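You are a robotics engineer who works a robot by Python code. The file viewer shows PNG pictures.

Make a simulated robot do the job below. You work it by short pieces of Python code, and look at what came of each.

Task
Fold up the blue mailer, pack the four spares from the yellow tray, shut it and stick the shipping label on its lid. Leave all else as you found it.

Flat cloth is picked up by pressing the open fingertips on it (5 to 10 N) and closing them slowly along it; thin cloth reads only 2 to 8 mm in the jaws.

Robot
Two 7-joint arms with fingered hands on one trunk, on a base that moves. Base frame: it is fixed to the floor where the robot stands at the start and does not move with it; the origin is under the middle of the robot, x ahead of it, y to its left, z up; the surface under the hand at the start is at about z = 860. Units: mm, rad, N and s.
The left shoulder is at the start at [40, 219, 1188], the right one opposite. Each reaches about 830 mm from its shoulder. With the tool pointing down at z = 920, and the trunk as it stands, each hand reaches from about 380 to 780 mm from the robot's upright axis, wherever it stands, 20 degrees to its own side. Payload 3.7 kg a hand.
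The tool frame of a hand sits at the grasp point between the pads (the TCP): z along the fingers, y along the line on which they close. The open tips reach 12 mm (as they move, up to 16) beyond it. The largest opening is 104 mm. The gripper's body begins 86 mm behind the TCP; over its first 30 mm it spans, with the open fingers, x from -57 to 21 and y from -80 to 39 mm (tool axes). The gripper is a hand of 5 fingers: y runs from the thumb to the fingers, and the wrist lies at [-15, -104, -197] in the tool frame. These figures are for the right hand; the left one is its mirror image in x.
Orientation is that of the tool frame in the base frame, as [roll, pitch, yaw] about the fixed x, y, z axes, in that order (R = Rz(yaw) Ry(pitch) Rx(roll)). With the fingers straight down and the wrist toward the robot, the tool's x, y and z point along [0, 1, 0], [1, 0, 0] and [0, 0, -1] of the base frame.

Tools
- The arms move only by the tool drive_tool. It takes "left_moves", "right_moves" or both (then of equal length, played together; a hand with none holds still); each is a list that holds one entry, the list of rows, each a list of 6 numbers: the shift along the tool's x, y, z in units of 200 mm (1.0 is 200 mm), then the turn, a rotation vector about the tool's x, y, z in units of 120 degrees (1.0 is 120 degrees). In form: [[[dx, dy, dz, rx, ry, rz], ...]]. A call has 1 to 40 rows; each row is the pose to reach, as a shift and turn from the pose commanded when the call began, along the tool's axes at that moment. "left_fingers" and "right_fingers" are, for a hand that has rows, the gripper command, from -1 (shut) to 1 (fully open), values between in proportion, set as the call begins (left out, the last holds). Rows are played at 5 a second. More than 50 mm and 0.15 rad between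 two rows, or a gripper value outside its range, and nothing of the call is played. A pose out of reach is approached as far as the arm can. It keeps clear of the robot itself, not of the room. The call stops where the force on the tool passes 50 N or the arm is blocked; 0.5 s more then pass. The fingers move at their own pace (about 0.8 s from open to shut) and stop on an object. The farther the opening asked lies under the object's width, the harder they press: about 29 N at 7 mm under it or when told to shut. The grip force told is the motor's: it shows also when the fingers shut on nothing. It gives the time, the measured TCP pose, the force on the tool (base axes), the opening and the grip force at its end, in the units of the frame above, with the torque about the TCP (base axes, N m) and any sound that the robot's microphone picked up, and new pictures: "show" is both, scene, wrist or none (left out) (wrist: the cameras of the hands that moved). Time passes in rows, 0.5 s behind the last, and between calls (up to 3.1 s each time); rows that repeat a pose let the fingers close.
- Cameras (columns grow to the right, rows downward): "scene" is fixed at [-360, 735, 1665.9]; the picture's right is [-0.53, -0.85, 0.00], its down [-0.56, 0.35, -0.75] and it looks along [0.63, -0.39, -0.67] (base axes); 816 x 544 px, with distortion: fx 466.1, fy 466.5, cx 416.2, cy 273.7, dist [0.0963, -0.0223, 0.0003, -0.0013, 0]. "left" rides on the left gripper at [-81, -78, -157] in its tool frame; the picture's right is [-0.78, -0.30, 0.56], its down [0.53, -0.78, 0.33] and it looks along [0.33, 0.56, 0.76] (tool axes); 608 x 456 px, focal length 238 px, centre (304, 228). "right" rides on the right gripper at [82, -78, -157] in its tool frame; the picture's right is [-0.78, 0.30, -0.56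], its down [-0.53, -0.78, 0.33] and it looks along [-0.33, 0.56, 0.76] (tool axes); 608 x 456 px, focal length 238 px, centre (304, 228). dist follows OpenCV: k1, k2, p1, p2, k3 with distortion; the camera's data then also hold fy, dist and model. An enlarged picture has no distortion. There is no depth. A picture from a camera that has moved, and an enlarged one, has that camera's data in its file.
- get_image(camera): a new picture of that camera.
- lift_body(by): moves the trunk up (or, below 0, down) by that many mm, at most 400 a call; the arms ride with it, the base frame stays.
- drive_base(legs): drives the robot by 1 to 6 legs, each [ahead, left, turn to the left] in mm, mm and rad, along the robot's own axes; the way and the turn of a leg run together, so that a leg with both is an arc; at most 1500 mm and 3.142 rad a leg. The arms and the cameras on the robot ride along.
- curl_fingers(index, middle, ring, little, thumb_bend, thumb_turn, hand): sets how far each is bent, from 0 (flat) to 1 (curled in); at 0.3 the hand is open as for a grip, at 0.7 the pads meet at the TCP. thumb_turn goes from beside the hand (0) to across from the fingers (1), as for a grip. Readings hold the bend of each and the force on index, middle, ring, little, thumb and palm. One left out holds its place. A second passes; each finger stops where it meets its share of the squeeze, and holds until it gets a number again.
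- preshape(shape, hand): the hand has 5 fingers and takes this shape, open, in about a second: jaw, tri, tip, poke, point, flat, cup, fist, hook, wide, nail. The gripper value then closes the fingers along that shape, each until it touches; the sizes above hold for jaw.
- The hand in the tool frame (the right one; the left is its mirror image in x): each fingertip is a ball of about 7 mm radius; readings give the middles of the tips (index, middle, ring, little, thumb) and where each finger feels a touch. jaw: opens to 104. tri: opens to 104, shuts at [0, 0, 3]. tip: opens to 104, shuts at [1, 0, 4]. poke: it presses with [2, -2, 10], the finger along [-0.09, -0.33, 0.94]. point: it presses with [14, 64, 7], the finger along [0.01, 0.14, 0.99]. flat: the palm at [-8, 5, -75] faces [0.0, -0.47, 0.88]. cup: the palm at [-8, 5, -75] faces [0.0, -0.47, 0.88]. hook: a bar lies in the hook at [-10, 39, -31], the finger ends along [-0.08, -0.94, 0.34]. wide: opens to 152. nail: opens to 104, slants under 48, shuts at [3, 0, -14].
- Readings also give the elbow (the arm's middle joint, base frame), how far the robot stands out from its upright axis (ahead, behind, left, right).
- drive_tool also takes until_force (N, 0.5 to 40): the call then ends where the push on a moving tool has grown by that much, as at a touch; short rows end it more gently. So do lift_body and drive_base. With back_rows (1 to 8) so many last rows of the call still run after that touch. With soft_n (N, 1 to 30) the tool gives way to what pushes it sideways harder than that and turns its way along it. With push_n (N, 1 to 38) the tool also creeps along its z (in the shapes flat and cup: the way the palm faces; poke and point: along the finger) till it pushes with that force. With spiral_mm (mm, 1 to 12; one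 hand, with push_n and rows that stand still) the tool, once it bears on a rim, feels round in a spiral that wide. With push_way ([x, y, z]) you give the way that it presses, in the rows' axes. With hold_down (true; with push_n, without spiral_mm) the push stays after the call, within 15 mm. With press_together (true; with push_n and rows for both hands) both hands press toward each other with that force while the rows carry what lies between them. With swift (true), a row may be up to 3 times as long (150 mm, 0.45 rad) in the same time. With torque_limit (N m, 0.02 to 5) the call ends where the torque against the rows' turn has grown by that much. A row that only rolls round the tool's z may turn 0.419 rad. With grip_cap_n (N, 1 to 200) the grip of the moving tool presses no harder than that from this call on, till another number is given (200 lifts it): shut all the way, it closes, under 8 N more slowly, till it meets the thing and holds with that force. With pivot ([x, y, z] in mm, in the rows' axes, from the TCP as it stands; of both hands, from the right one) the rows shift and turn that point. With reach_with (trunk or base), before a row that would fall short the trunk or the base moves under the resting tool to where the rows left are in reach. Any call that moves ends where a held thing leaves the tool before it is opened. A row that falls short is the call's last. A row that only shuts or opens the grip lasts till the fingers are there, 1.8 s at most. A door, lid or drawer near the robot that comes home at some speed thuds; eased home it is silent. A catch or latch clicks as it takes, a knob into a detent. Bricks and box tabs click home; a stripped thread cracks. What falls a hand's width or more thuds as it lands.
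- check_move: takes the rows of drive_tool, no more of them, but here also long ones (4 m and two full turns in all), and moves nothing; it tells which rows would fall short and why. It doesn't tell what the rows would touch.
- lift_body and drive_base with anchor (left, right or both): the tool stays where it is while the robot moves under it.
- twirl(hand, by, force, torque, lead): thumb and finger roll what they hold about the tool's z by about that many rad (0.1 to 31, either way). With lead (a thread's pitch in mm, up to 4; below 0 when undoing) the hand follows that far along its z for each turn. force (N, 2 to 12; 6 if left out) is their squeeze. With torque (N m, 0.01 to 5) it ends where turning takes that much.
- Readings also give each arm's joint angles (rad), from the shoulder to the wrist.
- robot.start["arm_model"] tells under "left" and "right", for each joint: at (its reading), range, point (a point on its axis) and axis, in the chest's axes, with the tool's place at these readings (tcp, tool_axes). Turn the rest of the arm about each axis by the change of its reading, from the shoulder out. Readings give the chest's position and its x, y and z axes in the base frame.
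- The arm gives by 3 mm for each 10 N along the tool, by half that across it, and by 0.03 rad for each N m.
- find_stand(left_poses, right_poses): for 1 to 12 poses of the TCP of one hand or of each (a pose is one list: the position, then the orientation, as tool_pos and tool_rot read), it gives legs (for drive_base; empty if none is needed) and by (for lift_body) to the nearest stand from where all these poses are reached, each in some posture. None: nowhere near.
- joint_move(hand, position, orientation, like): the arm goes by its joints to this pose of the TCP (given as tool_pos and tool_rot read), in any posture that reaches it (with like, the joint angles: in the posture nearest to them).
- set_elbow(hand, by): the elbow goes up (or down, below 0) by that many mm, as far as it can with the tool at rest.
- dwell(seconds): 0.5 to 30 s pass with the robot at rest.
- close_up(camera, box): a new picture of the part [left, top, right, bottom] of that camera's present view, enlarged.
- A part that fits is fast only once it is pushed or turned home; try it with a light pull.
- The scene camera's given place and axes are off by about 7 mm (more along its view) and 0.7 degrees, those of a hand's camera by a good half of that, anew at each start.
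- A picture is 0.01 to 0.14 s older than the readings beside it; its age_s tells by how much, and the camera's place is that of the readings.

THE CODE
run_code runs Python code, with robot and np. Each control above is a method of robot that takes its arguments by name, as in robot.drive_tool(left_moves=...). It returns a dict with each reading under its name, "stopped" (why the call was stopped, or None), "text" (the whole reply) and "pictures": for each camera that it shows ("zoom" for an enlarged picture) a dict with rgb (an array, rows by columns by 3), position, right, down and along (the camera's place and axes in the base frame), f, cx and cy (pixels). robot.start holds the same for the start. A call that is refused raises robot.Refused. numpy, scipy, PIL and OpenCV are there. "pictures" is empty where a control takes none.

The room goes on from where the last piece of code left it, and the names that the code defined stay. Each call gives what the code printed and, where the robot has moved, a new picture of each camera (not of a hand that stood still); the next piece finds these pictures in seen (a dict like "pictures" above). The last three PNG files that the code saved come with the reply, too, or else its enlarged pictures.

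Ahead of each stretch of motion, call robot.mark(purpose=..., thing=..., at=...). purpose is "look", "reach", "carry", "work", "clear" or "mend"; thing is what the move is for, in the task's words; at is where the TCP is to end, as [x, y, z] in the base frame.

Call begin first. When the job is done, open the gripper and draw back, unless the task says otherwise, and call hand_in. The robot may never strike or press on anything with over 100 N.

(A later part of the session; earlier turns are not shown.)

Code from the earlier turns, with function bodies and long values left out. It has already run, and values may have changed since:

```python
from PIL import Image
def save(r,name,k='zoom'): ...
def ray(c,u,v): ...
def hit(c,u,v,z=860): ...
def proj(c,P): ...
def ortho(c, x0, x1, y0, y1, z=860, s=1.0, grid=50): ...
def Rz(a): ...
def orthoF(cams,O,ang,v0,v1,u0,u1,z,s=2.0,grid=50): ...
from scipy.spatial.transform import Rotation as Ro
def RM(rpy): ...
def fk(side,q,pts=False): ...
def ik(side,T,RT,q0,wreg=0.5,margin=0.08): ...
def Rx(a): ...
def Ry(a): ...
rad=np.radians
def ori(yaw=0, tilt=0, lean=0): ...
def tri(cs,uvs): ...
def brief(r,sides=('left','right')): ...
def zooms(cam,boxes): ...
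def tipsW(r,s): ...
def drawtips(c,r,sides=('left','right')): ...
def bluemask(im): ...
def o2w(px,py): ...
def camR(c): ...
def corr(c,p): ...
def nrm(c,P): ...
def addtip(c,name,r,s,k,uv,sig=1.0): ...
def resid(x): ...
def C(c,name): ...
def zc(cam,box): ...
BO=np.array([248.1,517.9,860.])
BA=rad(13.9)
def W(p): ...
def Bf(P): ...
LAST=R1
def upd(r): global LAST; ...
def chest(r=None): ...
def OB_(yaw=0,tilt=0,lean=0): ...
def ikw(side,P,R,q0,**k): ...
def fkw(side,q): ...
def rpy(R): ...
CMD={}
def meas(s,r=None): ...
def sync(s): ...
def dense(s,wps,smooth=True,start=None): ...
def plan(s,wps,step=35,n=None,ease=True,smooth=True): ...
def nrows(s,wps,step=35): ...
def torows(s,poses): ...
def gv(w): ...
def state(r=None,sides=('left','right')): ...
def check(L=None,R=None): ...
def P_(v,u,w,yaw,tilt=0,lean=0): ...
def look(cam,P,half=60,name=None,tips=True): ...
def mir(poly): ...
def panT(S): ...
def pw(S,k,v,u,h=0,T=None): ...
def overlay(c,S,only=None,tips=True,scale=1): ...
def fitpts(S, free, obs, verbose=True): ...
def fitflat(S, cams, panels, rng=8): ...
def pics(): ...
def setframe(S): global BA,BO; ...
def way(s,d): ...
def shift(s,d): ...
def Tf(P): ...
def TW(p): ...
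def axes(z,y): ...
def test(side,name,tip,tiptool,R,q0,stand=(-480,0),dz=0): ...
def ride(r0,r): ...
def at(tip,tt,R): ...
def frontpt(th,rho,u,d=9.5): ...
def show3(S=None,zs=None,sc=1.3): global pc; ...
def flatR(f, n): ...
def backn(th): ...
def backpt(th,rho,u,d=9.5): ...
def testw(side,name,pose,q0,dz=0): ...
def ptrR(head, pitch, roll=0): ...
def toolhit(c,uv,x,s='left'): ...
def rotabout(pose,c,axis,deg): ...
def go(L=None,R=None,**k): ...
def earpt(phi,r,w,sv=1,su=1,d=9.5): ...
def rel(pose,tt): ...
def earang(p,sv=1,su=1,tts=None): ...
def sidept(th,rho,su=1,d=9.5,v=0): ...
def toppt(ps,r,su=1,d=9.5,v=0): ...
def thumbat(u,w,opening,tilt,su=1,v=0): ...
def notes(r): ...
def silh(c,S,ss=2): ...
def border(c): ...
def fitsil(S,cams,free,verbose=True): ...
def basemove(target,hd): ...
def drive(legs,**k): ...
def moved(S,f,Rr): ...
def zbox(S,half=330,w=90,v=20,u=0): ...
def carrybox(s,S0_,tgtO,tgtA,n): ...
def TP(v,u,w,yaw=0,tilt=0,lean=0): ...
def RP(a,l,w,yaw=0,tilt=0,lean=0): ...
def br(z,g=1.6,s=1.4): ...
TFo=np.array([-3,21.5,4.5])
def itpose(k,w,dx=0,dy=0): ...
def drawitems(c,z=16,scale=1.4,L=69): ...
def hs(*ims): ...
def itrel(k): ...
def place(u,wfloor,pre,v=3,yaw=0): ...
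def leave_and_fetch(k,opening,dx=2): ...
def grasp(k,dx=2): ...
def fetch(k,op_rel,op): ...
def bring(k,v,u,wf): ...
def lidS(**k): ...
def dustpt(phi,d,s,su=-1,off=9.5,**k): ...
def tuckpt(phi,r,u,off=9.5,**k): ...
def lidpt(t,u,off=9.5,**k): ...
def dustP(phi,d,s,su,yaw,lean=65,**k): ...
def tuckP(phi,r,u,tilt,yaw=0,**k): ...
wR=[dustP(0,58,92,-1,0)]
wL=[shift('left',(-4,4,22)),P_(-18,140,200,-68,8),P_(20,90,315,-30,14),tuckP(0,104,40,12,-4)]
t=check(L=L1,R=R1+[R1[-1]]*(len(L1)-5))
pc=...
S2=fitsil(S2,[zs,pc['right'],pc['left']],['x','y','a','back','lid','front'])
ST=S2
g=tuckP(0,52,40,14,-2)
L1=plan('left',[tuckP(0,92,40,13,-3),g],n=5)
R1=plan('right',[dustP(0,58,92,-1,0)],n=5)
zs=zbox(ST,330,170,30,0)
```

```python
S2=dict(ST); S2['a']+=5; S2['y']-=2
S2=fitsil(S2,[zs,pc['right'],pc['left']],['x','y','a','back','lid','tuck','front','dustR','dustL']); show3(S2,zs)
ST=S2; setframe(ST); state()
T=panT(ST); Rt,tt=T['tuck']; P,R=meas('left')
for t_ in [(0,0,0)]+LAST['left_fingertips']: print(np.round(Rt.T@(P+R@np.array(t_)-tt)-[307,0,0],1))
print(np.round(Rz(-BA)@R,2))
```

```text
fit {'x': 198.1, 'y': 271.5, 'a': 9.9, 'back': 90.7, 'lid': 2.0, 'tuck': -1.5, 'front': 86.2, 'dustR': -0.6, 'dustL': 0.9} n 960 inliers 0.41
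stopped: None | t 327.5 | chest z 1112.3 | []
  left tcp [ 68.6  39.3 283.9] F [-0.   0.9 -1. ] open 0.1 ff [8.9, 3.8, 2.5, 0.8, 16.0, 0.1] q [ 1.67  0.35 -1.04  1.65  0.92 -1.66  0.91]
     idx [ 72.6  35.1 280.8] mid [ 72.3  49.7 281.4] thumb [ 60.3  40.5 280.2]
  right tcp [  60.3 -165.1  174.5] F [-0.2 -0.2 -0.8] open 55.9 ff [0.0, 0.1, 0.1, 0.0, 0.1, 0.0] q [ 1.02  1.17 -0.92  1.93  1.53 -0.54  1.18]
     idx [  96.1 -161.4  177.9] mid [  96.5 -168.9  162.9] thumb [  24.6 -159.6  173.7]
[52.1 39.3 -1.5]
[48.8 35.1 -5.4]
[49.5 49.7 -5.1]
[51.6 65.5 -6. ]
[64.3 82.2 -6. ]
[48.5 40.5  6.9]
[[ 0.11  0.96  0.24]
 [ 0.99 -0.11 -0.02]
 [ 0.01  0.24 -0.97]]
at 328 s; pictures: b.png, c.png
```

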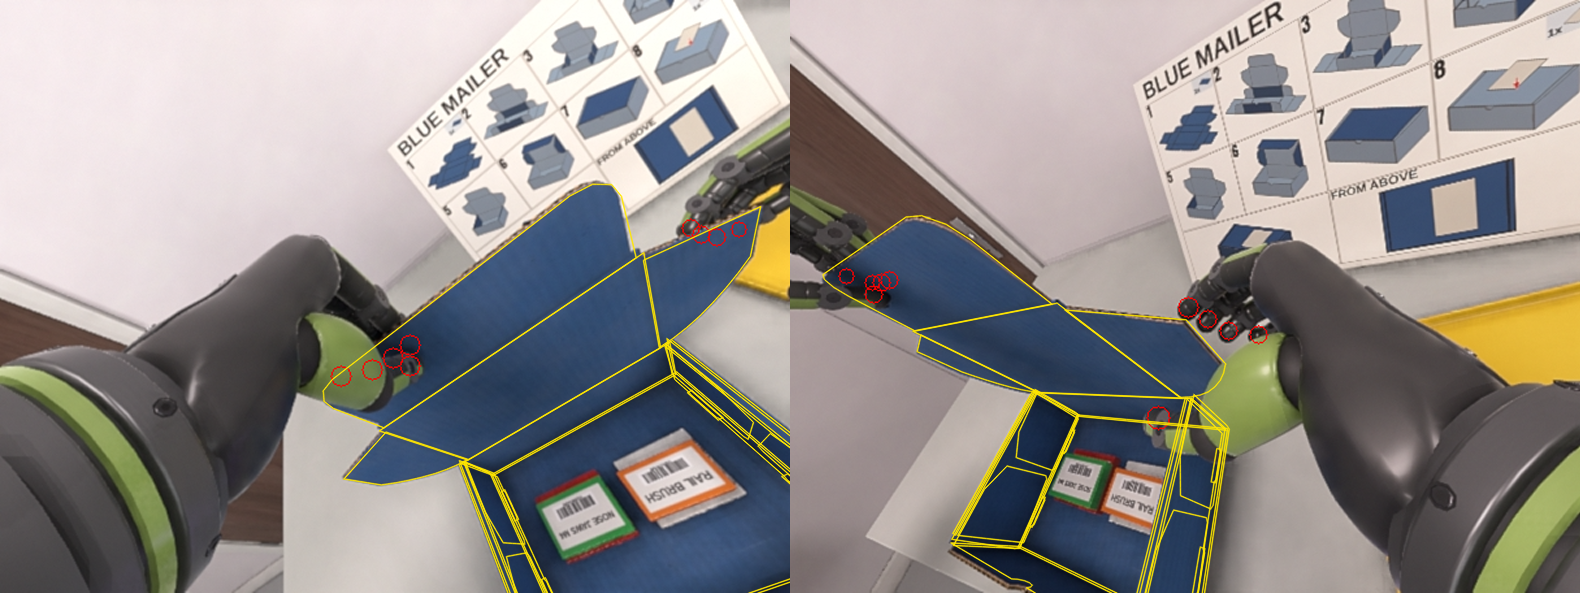

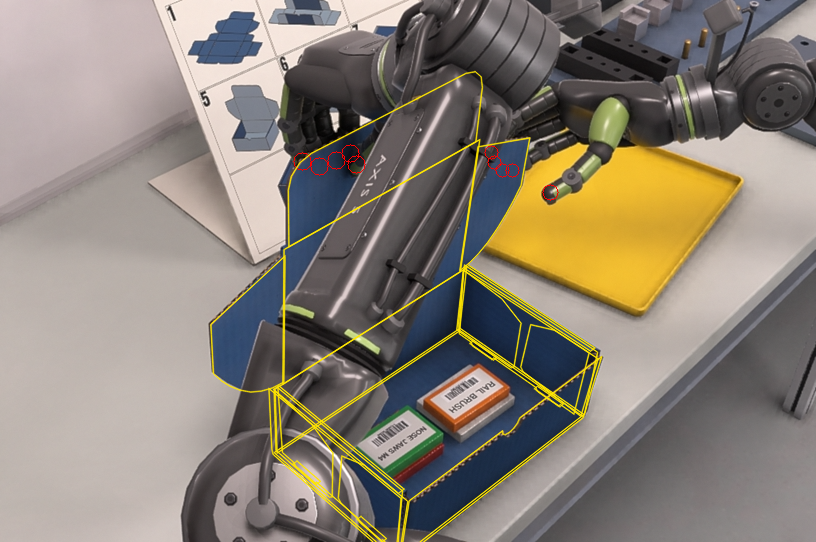

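```python
ST.update(dustR=0,dustL=0); sync('left')
PT=np.array([0,-1.5,3.3]); P0,R0=CMD['left']; pin0=P0+R0@PT; Hc=pw(ST,'lid',307,39,0); print(np.round(Bf(pin0)),np.round(Bf(Hc)))
def tuckhand(phi,rot,fw=0):
    Q=Ro.from_rotvec(Rz(BA)@np.array([0,-1,0])*rad(phi)).as_matrix(); Q2=Ro.from_rotvec(Rz(BA)@np.array([0,-1,0])*rad(rot)).as_matrix()
    R=Q2@R0; return (Hc+Q@(pin0-Hc)+Rz(BA)@np.array([-fw,0,0])-R@PT,R)
L1=[tuckhand(*a) for a in ((5,6,1),(11,13,2),(18,20,3),(26,27,3),(35,34,2))]
print([np.round(Bf(p[0])).tolist() for p in L1]); t=check(L=L1)
if 'every row' in t:
    robot.mark(purpose='work',thing="lid's tuck flap",at=[float(x) for x in tuckhand(90,66)[0]])
    r=go(L=L1)
    zs=zbox(ST,330,170,30,0); pc=pics(); S2=lidS(tuck=33)
    S2=fitsil(S2,[zs,pc['right'],pc['left']],['x','y','a','back','lid','tuck']); show3(S2,zs)
```

```text
[ 68.  39. 280.] [ 68.  39. 232.]
[[63.0, 39.0, 284.0], [56.0, 39.0, 283.0], [49.0, 39.0, 281.0], [43.0, 39.0, 279.0], [37.0, 39.0, 275.0]]
every row is in reach
left fingertips at the last pose, as now bent (base frame): [[233.0, 313.0, 1134.0], [231.0, 328.0, 1135.0], [227.0, 343.0, 1137.0], [217.0, 358.0, 1147.0], [223.0, 316.0, 1126.0]]
stopped: None | t 329.0 | chest z 1116.4 | []
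  left tcp [ 35.5  37.5 277.1] F [-1.5 -1.5  6.5] open 0.1 ff [12.3, 4.3, 2.3, 1.0, 18.9, 0.0] q [ 1.53  0.52 -1.24  2.2   0.25 -1.56  1.23]
     idx [ 40.9  32.8 277.5] mid [ 40.   47.8 277.2] thumb [ 30.9  36.9 268.7]
  right tcp [  59.9 -165.4  174.9] F [ 0.2 -0.2 -0.7] open 55.9 ff [0.0, 0.0, 0.0, 0.0, 0.0, 0.0] q [ 1.02  1.16 -0.92  1.92  1.53 -0.54  1.18]
     idx [  95.6 -161.7  178.3] mid [  96.  -169.2  163.3] thumb [  24.2 -160.   174.1]
fit {'x': 206.3, 'y': 269.2, 'a': 14.4, 'back': 91.5, 'lid': 6.1, 'tuck': 20.0} n 699 inliers 0.37
at 329 s; pictures: scene, left, b.png, c.png
```

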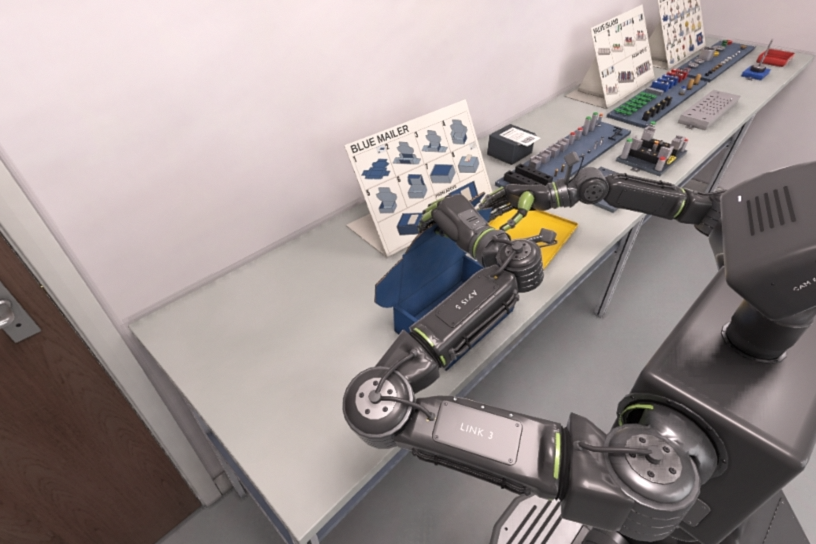

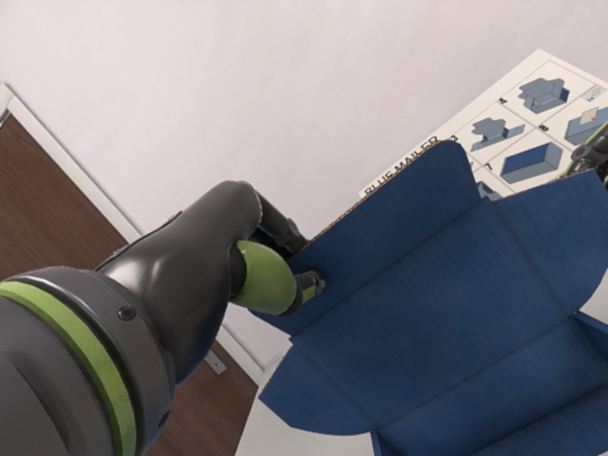

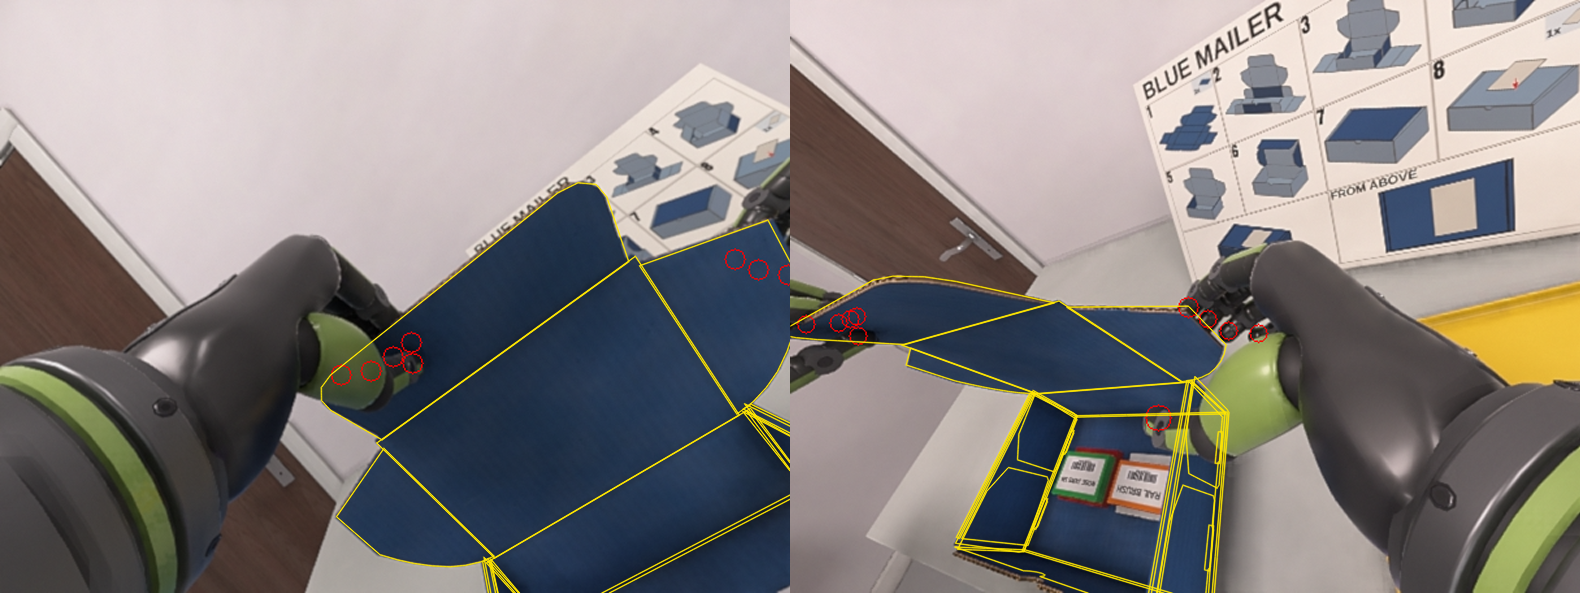

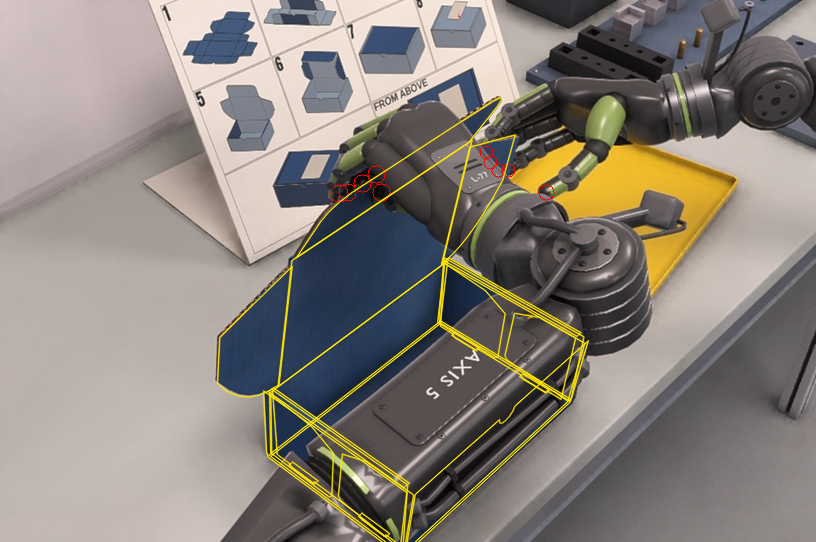

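```python
ST=S2; setframe(ST); state()
T=panT(ST); Rt,tt=T['tuck']; P,R=meas('left'); pinT=Rt.T@(P+R@PT-tt)-[307,0,0]; print(np.round(pinT,1), np.round(Rz(-BA)@R,2))
def tuckhand2(phi,lid,tilt,yaw):
    R=OB_(yaw,tilt); return (pw(lidS(tuck=phi,lid=lid),'tuck',307+pinT[0],pinT[1],0)-R@PT,R)
wps=[tuckhand2(*a) for a in ((34,5,54,-9),(50,4,62,-7),(68,3,71,-4),(86,2,80,-2))]
L1=plan('left',wps,step=16); print(np.round(Bf(CMD['left'][0])),[np.round(Bf(p[0])).tolist() for p in wps]); t=check(L=L1)
q=LAST['left_joint angles']
for p in wps: q=testw('left','',p,q)
print(Bf(LAST['left_elbow']))
```

```text
stopped: None | t 329.0 | chest z 1116.4 | []
  left tcp [ 30.9  38.8 277.1] F [-1.6 -1.3  6.5] open 0.1 ff [12.3, 4.3, 2.3, 1.0, 18.9, 0.0] q [ 1.53  0.52 -1.24  2.2   0.25 -1.56  1.23]
     idx [ 36.   33.7 277.5] mid [ 36.3  48.7 277.2] thumb [ 26.3  38.5 268.7]
  right tcp [  39.2 -165.4  174.9] F [ 0.1 -0.2 -0.7] open 55.9 ff [0.0, 0.0, 0.0, 0.0, 0.0, 0.0] q [ 1.02  1.16 -0.92  1.92  1.53 -0.54  1.18]
     idx [  75.2 -164.6  178.3] mid [  74.9 -172.   163.3] thumb [   4.1 -157.2  174.1]
[48.4 38.8 -0.6] [[ 0.17  0.65  0.74]
 [ 0.98 -0.16 -0.08]
 [ 0.07  0.74 -0.67]]
[ 32.  41. 275.] [[24.0, 39.0, 271.0], [18.0, 39.0, 262.0], [14.0, 39.0, 249.0], [14.0, 39.0, 234.0]]
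every row is in reach
left fingertips at the last pose, as now bent (base frame): [[216.0, 307.0, 1098.0], [211.0, 321.0, 1096.0], [205.0, 336.0, 1094.0], [190.0, 348.0, 1098.0], [211.0, 310.0, 1085.0]]
left  [ 1.46  0.54 -1.28  2.25  0.06 -1.56  1.33] err 0.0 0.0 elbow [-170.  372.  231.] wrist [-192.   88.  302.]
left  [ 1.39  0.52 -1.38  2.28 -0.21 -1.6   1.39] err 0.0 0.0 elbow [-170.  369.  212.] wrist [-202.   81.  262.]
left  [ 1.33  0.49 -1.51  2.26 -0.52 -1.65  1.45] err 0.0 0.0 elbow [-170.  360.  191.] wrist [-205.   69.  214.]
left  [ 1.28  0.47 -1.62  2.18 -0.79 -1.68  1.52] err 0.0 0.0 elbow [-172.  353.  173.] wrist [-198.   61.  166.]
[-163.13629035  368.51996259  250.4       ]
at 329 s; pictures: scene
```

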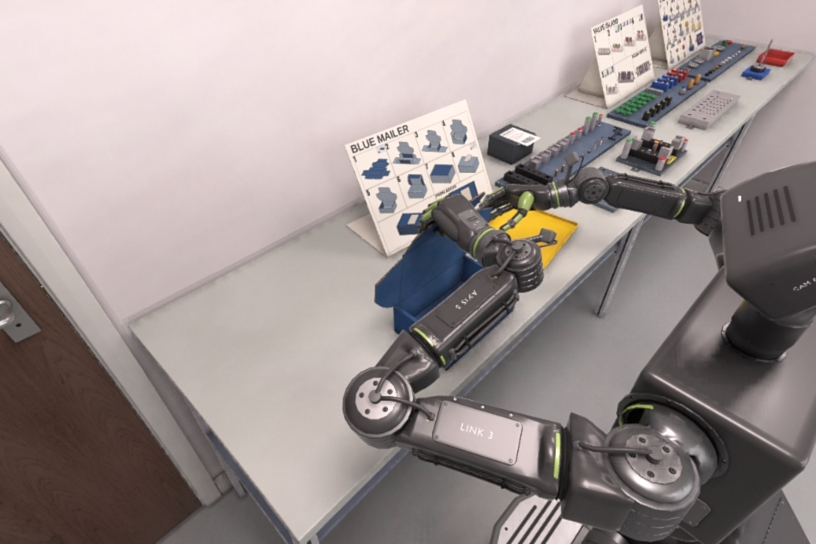

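```python
Rnow=CMD['left'][1]
def tuckhand2(phi,lid,rot):
    R=Ro.from_rotvec(Rz(BA)@np.array([0,-1,0])*rad(rot)).as_matrix()@Rnow
    return (pw(lidS(tuck=phi,lid=lid),'tuck',307+pinT[0],pinT[1],0)-R@PT,R)
wps=[tuckhand2(*a) for a in ((34,5,6),(50,4,14),(68,3,23),(87,2,32))]
L1=plan('left',wps,step=16); R1=plan('right',[dustP(0,58,92,-1,0,lid=2)],n=4)
t=check(L=L1,R=R1+[R1[-1]]*(len(L1)-4))
if 'every row' in t:
    r=go(L=L1,R=R1)
    zs=zbox(ST,330,170,30,0); pc=pics(); S2=lidS(tuck=85,lid=2)
    S2=fitsil(S2,[zs,pc['right'],pc['left']],['x','y','a','back','lid','tuck']); show3(S2,zs)
```

```text
every row is in reach
left fingertips at the last pose, as now bent (base frame): [[216.0, 306.0, 1096.0], [212.0, 321.0, 1096.0], [207.0, 336.0, 1097.0], [193.0, 349.0, 1103.0], [211.0, 311.0, 1084.0]]
right fingertips at the last pose, as now bent (base frame): [[346.0, 141.0, 1038.0], [348.0, 134.0, 1023.0], [351.0, 124.0, 1010.0], [358.0, 108.0, 1000.0], [278.0, 120.0, 1033.0]]
stopped: None | t 332.6 | chest z 1113.9 | []
  left tcp [ 13.9  37.  234.2] F [-0.6 -2.3  3.5] open 0.1 ff [11.6, 6.8, 2.2, 1.0, 17.2, 0.0] q [ 1.29  0.56 -1.61  2.24 -0.76 -1.52  1.43]
     idx [ 17.9  34.2 237.2] mid [ 19.5  45.6 238. ] thumb [ 14.2  38.1 225.3]
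  right tcp [  68.4 -165.3  173.5] F [ 0.3  0.8 -0.2] open 55.9 ff [0.0, 0.0, 0.0, 0.0, 0.1, 0.0] q [ 1.03  1.01 -0.86  1.67  1.86 -0.71  0.74]
     idx [ 103.8 -159.1  176.9] mid [ 104.7 -166.5  161.9] thumb [  32.4 -162.3  172.7]
fit {'x': 229.4, 'y': 267.8, 'a': 14.8, 'back': 89.3, 'lid': 14.3, 'tuck': 65.0} n 1021 inliers 0.13
at 333 s; pictures: scene, right, left, b.png, c.png
```

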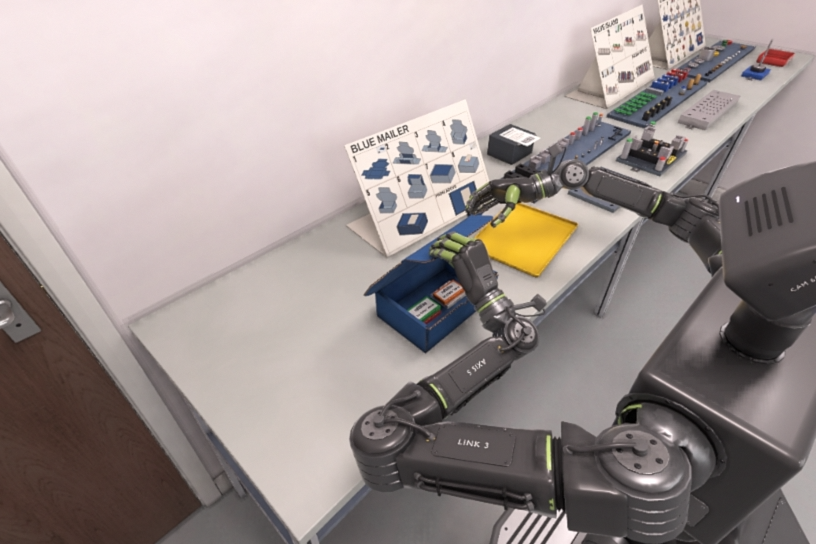

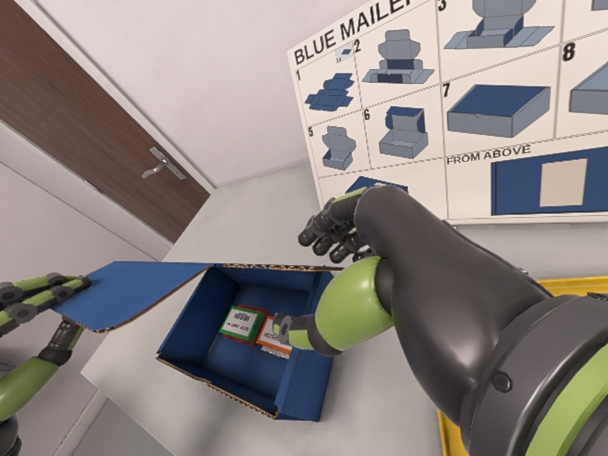

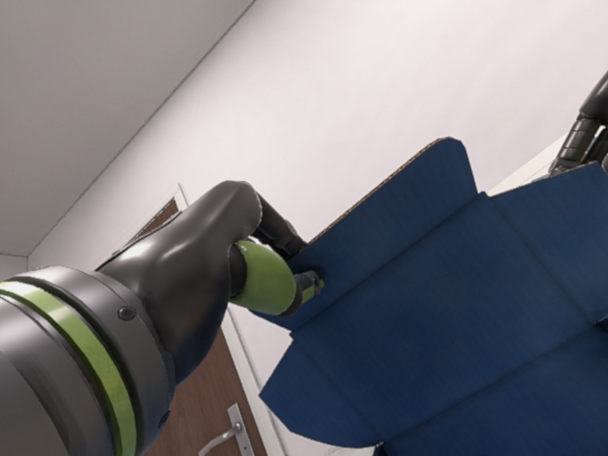

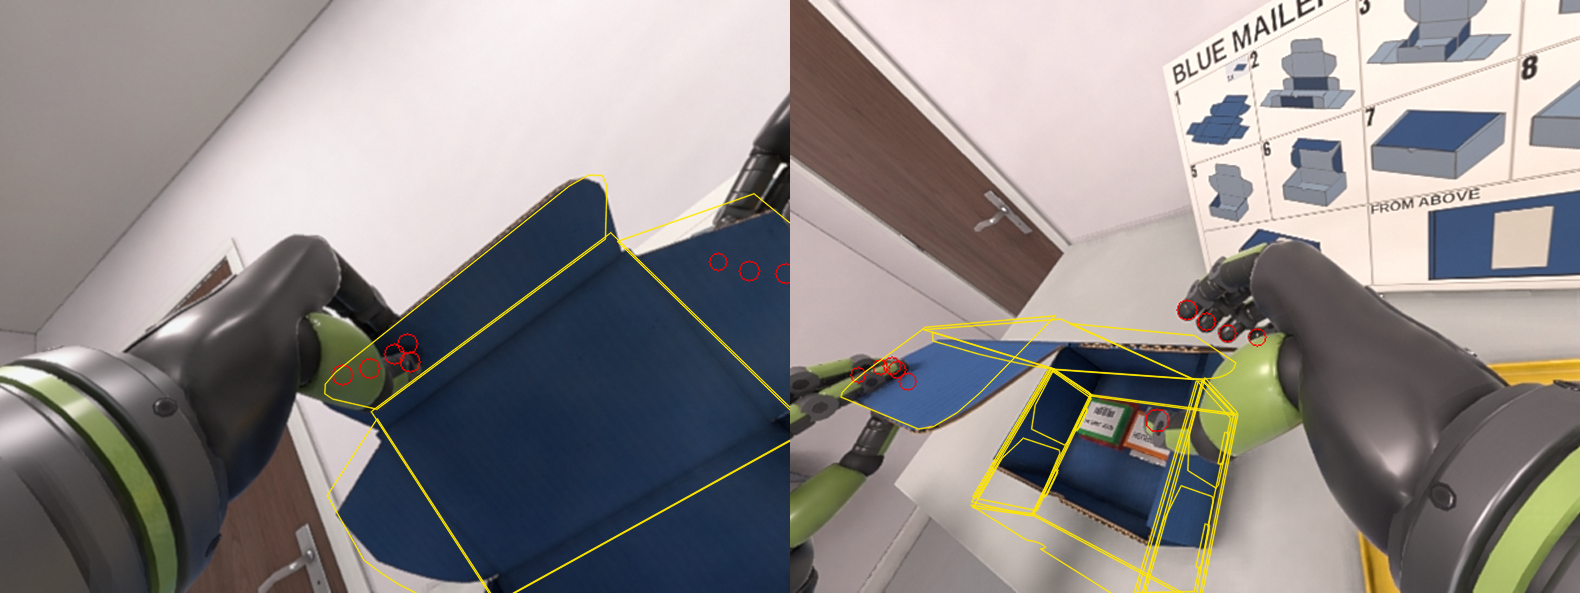

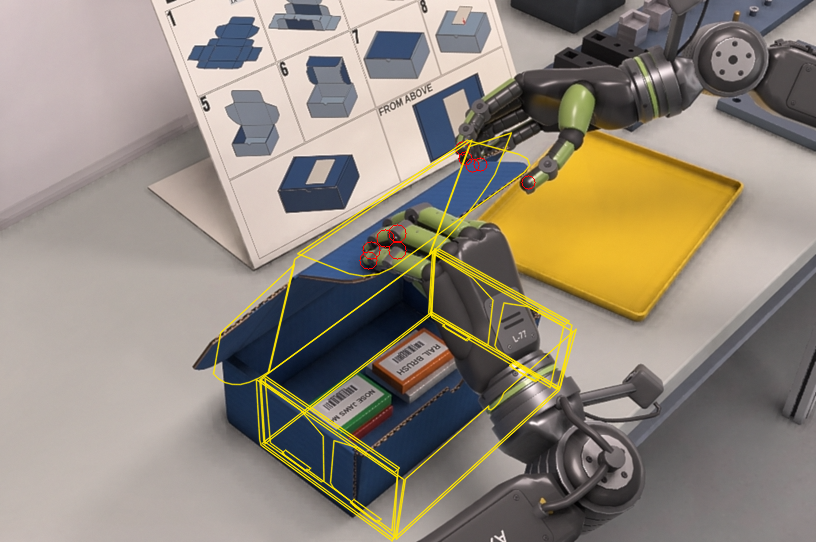

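```python
for dv,lid_,tk in ((60,28,42),(70,32,35)):
    S2=lidS(tuck=tk,lid=lid_,back=91); O=W((dv,0,0)); S2['x'],S2['y']=O[:2]
    S2=fitsil(S2,[zs,pc['right'],pc['left']],['x','y','a','back','lid','tuck'])
S2=fitsil(S2,[zs,pc['right'],pc['left']],['x','y','a','back','lid','tuck','front','dustR','dustL'])
show3(S2,zs); print(Tf((S2['x'],S2['y'],860)),S2['a']-13.9)
```

```text
fit {'x': 263.8, 'y': 281.6, 'a': 13.8, 'back': 89.7, 'lid': 31.0, 'tuck': 33.6} n 1048 inliers 0.37
fit {'x': 263.8, 'y': 281.6, 'a': 13.8, 'back': 89.8, 'lid': 30.9, 'tuck': 33.6} n 1048 inliers 0.37
fit {'x': 263.7, 'y': 281.4, 'a': 13.8, 'back': 89.1, 'lid': 32.0, 'tuck': 32.8, 'front': 86.3, 'dustR': -9.8, 'dustL': 0.7} n 1048 inliers 0.39
[ -41.66974415 -233.36234952    0.        ] -0.10018693059707395
at 333 s; pictures: b.png, c.png
```

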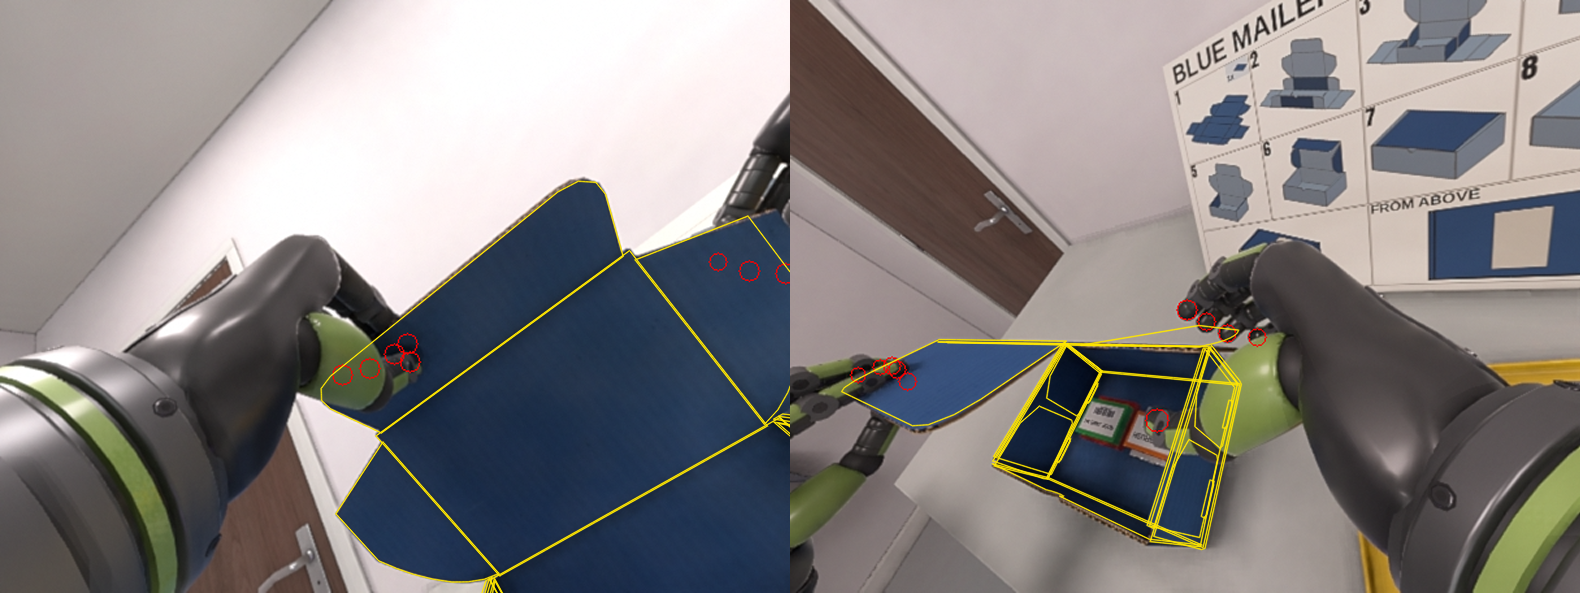

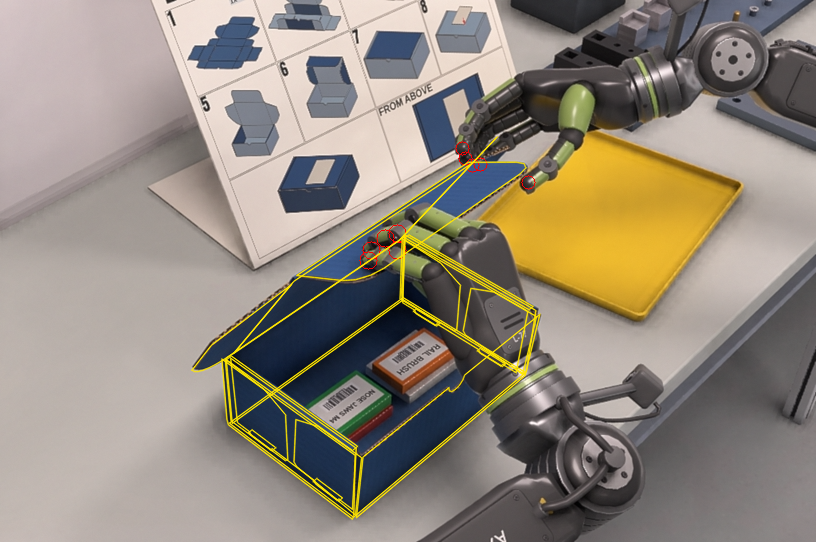

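```python
ST=S2; ST.update(dustR=0,dustL=0,back=89.7,lid=31,tuck=33.4); setframe(ST); state()
print(LAST['left_contact_force'],LAST['left_ft_torque'])
T=panT(ST); Rt,tt=T['tuck']; P,R=meas('left'); pinT=Rt.T@(P+R@PT-tt)-[307,0,0]; print(np.round(pinT,1), np.round(Rz(-BA)@R,2))
Rnow=CMD['left'][1]
wL=[tuckhand2(*a) for a in ((27,22,-16),(21,10,-34),(20,-3,-48))]
L1=[CMD['left']]*3+plan('left',wL,n=9)
print([np.round(Bf(p[0])).tolist() for p in wL])
wR=[shift('right',(-6,-48,10)),P_(-22,-215,172,40,8,36),at((-14,-122,128),TFo,OB_(84,10,4)),at((-14,-115,99),TFo,OB_(90,8))]
R1=plan('right',wR,step=38); n=max(len(R1),len(L1)); print(len(R1))
t=check(L=L1+[L1[-1]]*(n-len(L1)),R=R1+[R1[-1]]*(n-len(R1)))
for p in R1: print(np.round(Bf(p[0])).tolist(),np.round(rel(p,(-3,36,4))).tolist(),np.round(rel(p,(82,-78,-157))).tolist())
```

```text
stopped: None | t 332.6 | chest z 1113.9 | []
  left tcp [-45.2  39.  234.2] F [-0.6 -2.3  3.5] open 0.1 ff [11.6, 6.8, 2.2, 1.0, 17.2, 0.0] q [ 1.29  0.56 -1.61  2.24 -0.76 -1.52  1.43]
     idx [-41.2  36.3 237.2] mid [-39.6  47.7 238. ] thumb [-44.8  40.1 225.3]
  right tcp [  11.5 -162.6  173.5] F [ 0.3  0.9 -0.2] open 55.9 ff [0.0, 0.0, 0.0, 0.0, 0.1, 0.0] q [ 1.03  1.01 -0.86  1.67  1.86 -0.71  0.74]
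     idx [  46.9 -156.   176.9] mid [  47.8 -163.4  161.9] thumb [ -24.5 -160.   172.7]
[0.0, -2.4, 3.5] [0.11, 0.11, -0.04]
[47.6 39.1 -0.4] [[ 0.09  0.17  0.98]
 [ 0.98 -0.16 -0.07]
 [ 0.15  0.97 -0.18]]
[[-17.0, 39.0, 256.0], [26.0, 39.0, 274.0], [71.0, 39.0, 281.0]]
22
every row is in reach
left fingertips at the last pose, as now bent (base frame): [[330.0, 335.0, 1140.0], [328.0, 346.0, 1140.0], [323.0, 364.0, 1142.0], [316.0, 376.0, 1153.0], [317.0, 336.0, 1135.0]]
right fingertips at the last pose, as now bent (base frame): [[266.0, 176.0, 961.0], [282.0, 180.0, 961.0], [298.0, 184.0, 965.0], [313.0, 189.0, 977.0], [289.0, 109.0, 952.0]]
[9.0, -186.0, 179.0] [45.0, -183.0, 175.0] [-68.0, -294.0, 320.0]
[6.0, -207.0, 184.0] [42.0, -204.0, 179.0] [-71.0, -316.0, 325.0]
[5.0, -211.0, 184.0] [41.0, -207.0, 180.0] [-70.0, -318.0, 327.0]
[3.0, -213.0, 184.0] [39.0, -207.0, 181.0] [-70.0, -318.0, 329.0]
[-0.0, -215.0, 183.0] [35.0, -207.0, 180.0] [-71.0, -317.0, 332.0]
[-4.0, -216.0, 182.0] [31.0, -205.0, 180.0] [-73.0, -314.0, 334.0]
[-9.0, -216.0, 180.0] [25.0, -203.0, 178.0] [-75.0, -310.0, 335.0]
[-13.0, -216.0, 178.0] [20.0, -201.0, 177.0] [-79.0, -306.0, 336.0]
[-18.0, -216.0, 175.0] [14.0, -198.0, 175.0] [-82.0, -301.0, 337.0]
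[-21.0, -215.0, 173.0] [9.0, -195.0, 172.0] [-85.0, -295.0, 337.0]
[-23.0, -214.0, 170.0] [5.0, -191.0, 170.0] [-89.0, -292.0, 334.0]
[-25.0, -209.0, 168.0] [2.0, -184.0, 168.0] [-94.0, -289.0, 330.0]
[-25.0, -202.0, 165.0] [-1.0, -174.0, 166.0] [-97.0, -283.0, 325.0]
[-25.0, -192.0, 161.0] [-3.0, -163.0, 163.0] [-100.0, -276.0, 319.0]
[-24.0, -182.0, 157.0] [-5.0, -152.0, 160.0] [-101.0, -268.0, 313.0]
[-24.0, -172.0, 152.0] [-7.0, -140.0, 155.0] [-102.0, -260.0, 306.0]
[-23.0, -163.0, 147.0] [-9.0, -129.0, 150.0] [-103.0, -253.0, 299.0]
[-21.0, -155.0, 141.0] [-10.0, -120.0, 144.0] [-102.0, -247.0, 291.0]
[-20.0, -148.0, 135.0] [-11.0, -113.0, 137.0] [-102.0, -242.0, 283.0]
[-19.0, -143.0, 128.0] [-12.0, -108.0, 130.0] [-102.0, -239.0, 275.0]
[-18.0, -140.0, 115.0] [-13.0, -104.0, 117.0] [-100.0, -237.0, 261.0]
[-17.0, -137.0, 100.0] [-14.0, -101.0, 102.0] [-99.0, -236.0, 245.0]
at 333 s; pictures: scene
```

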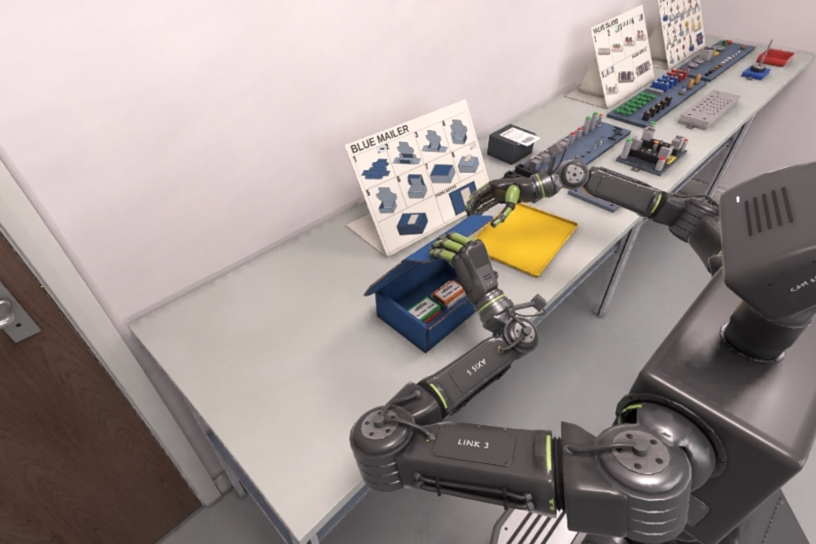

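```python
robot.mark(purpose='mend',thing='blue mailer (hold it for the tuck flap)',at=[float(x) for x in wR[-1][0]])
r=go(R=plan('right',wR[:1],n=2),quiet=True)
R1=plan('right',wR[1:],step=44); L1=plan('left',wL,n=10)
r=go(L=L1,R=R1,rw=28)
zs=zbox(ST,330,170,30,0); pc=pics(); S2=lidS(tuck=20,lid=-3)
S2=fitsil(S2,[zs,pc['right'],pc['left']],['x','y','a','back','lid','tuck']); show3(S2,zs)
```

```text
stopped: None | t 338.5 | chest z 1120.1 | []
  left tcp [ 71.9  39.  281.7] F [-0.2 -0.7  0.3] open 0.1 ff [9.2, 4.9, 2.1, 0.0, 17.2, 0.1] q [ 1.63  0.42 -1.21  1.68  0.62 -1.33  1.02]
     idx [ 76.2  32.1 279.7] mid [ 77.   49.7 280. ] thumb [ 65.   40.6 274.3]
  right tcp [ -16.9 -137.9  100. ] F [ 0.7 -0.3 -0.8] open 27.4 ff [0.0, 0.1, 0.1, 0.0, 0.0, 0.0] q [ 1.24  0.64 -0.9   1.31  1.83 -1.5  -0.96]
     idx [ -22.7 -116.7   98.3] mid [  -5.5 -116.4   99.1] thumb [ -17.1 -159.5   94.4]
fit {'x': 285.1, 'y': 288.6, 'a': 10.6, 'back': 87.6, 'lid': 8.1, 'tuck': 15.6} n 579 inliers 0.41
at 338 s; pictures: scene, right, left, b.png, c.png
```

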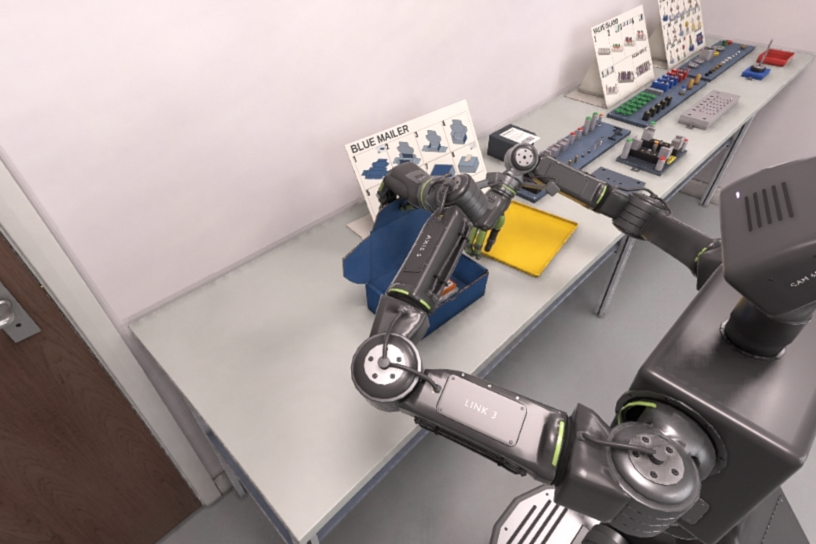

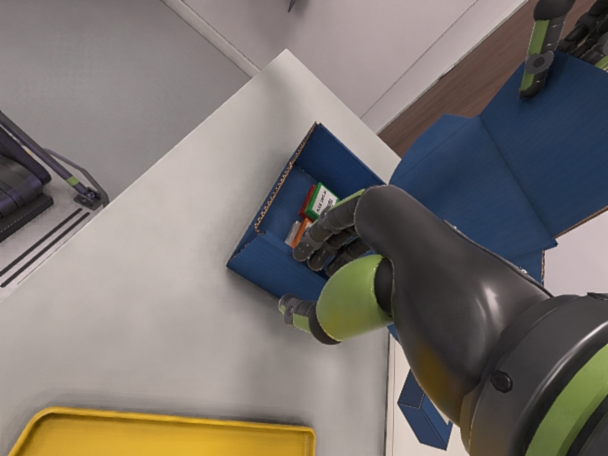

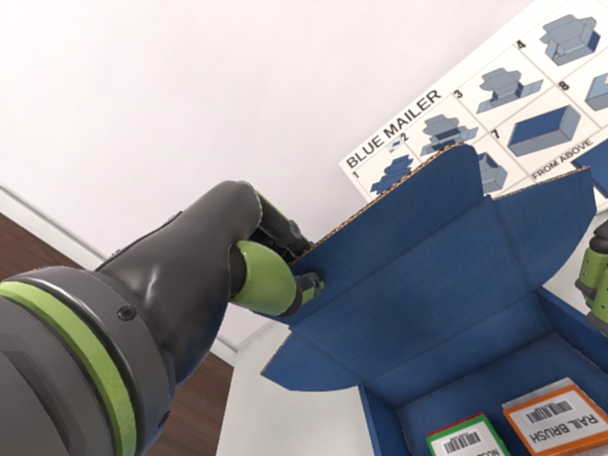

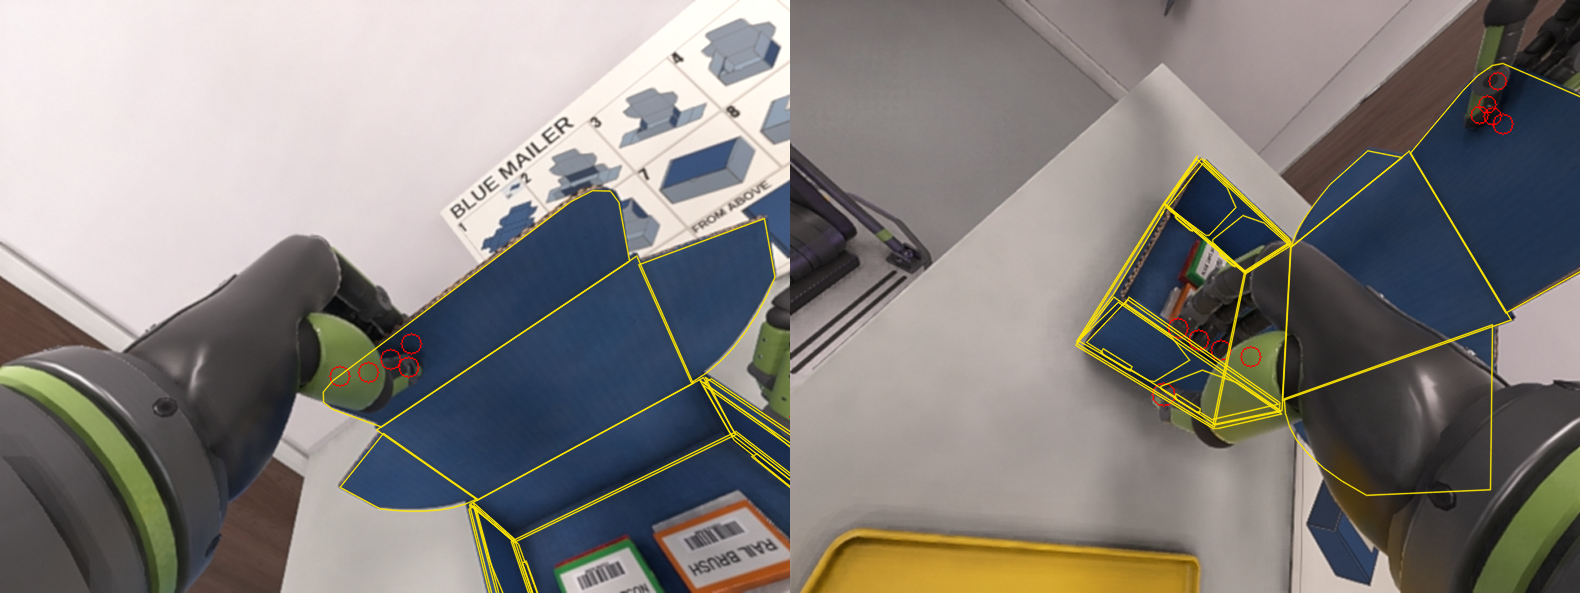

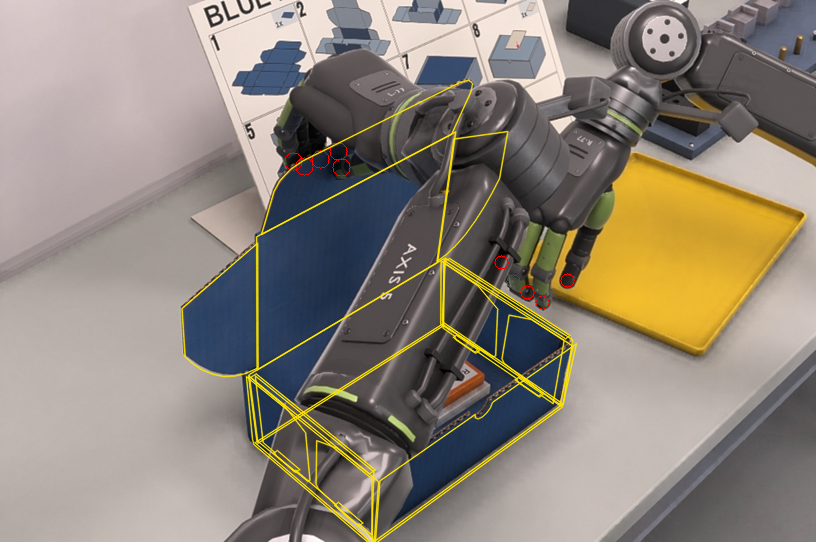

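```python
S3=dict(S2); S3['x']+=6; S3['back']=91
for i in range(2): S3=fitsil(S3,[zs,pc['right'],pc['left']],['x','y','a','back','lid','tuck','front'])
z1=look('right',pw(S3,'base',-35,-114,60),85)
show3(S3,zs); Image.fromarray(overlay(z1,S3,scale=1.5)).save('a.png'); print(Tf((S3['x'],S3['y'],860)),S3['a']-13.9)
```

```text
fit {'x': 291.7, 'y': 289.6, 'a': 10.5, 'back': 90.3, 'lid': 6.4, 'tuck': 14.1, 'front': 84.8} n 577 inliers 0.51
fit {'x': 291.8, 'y': 289.5, 'a': 10.5, 'back': 90.4, 'lid': 6.3, 'tuck': 14.1, 'front': 84.6} n 577 inliers 0.51
[ -12.44008323 -232.20509917    0.        ] -3.410387362497909
at 338 s; pictures: b.png, c.png, a.png
```

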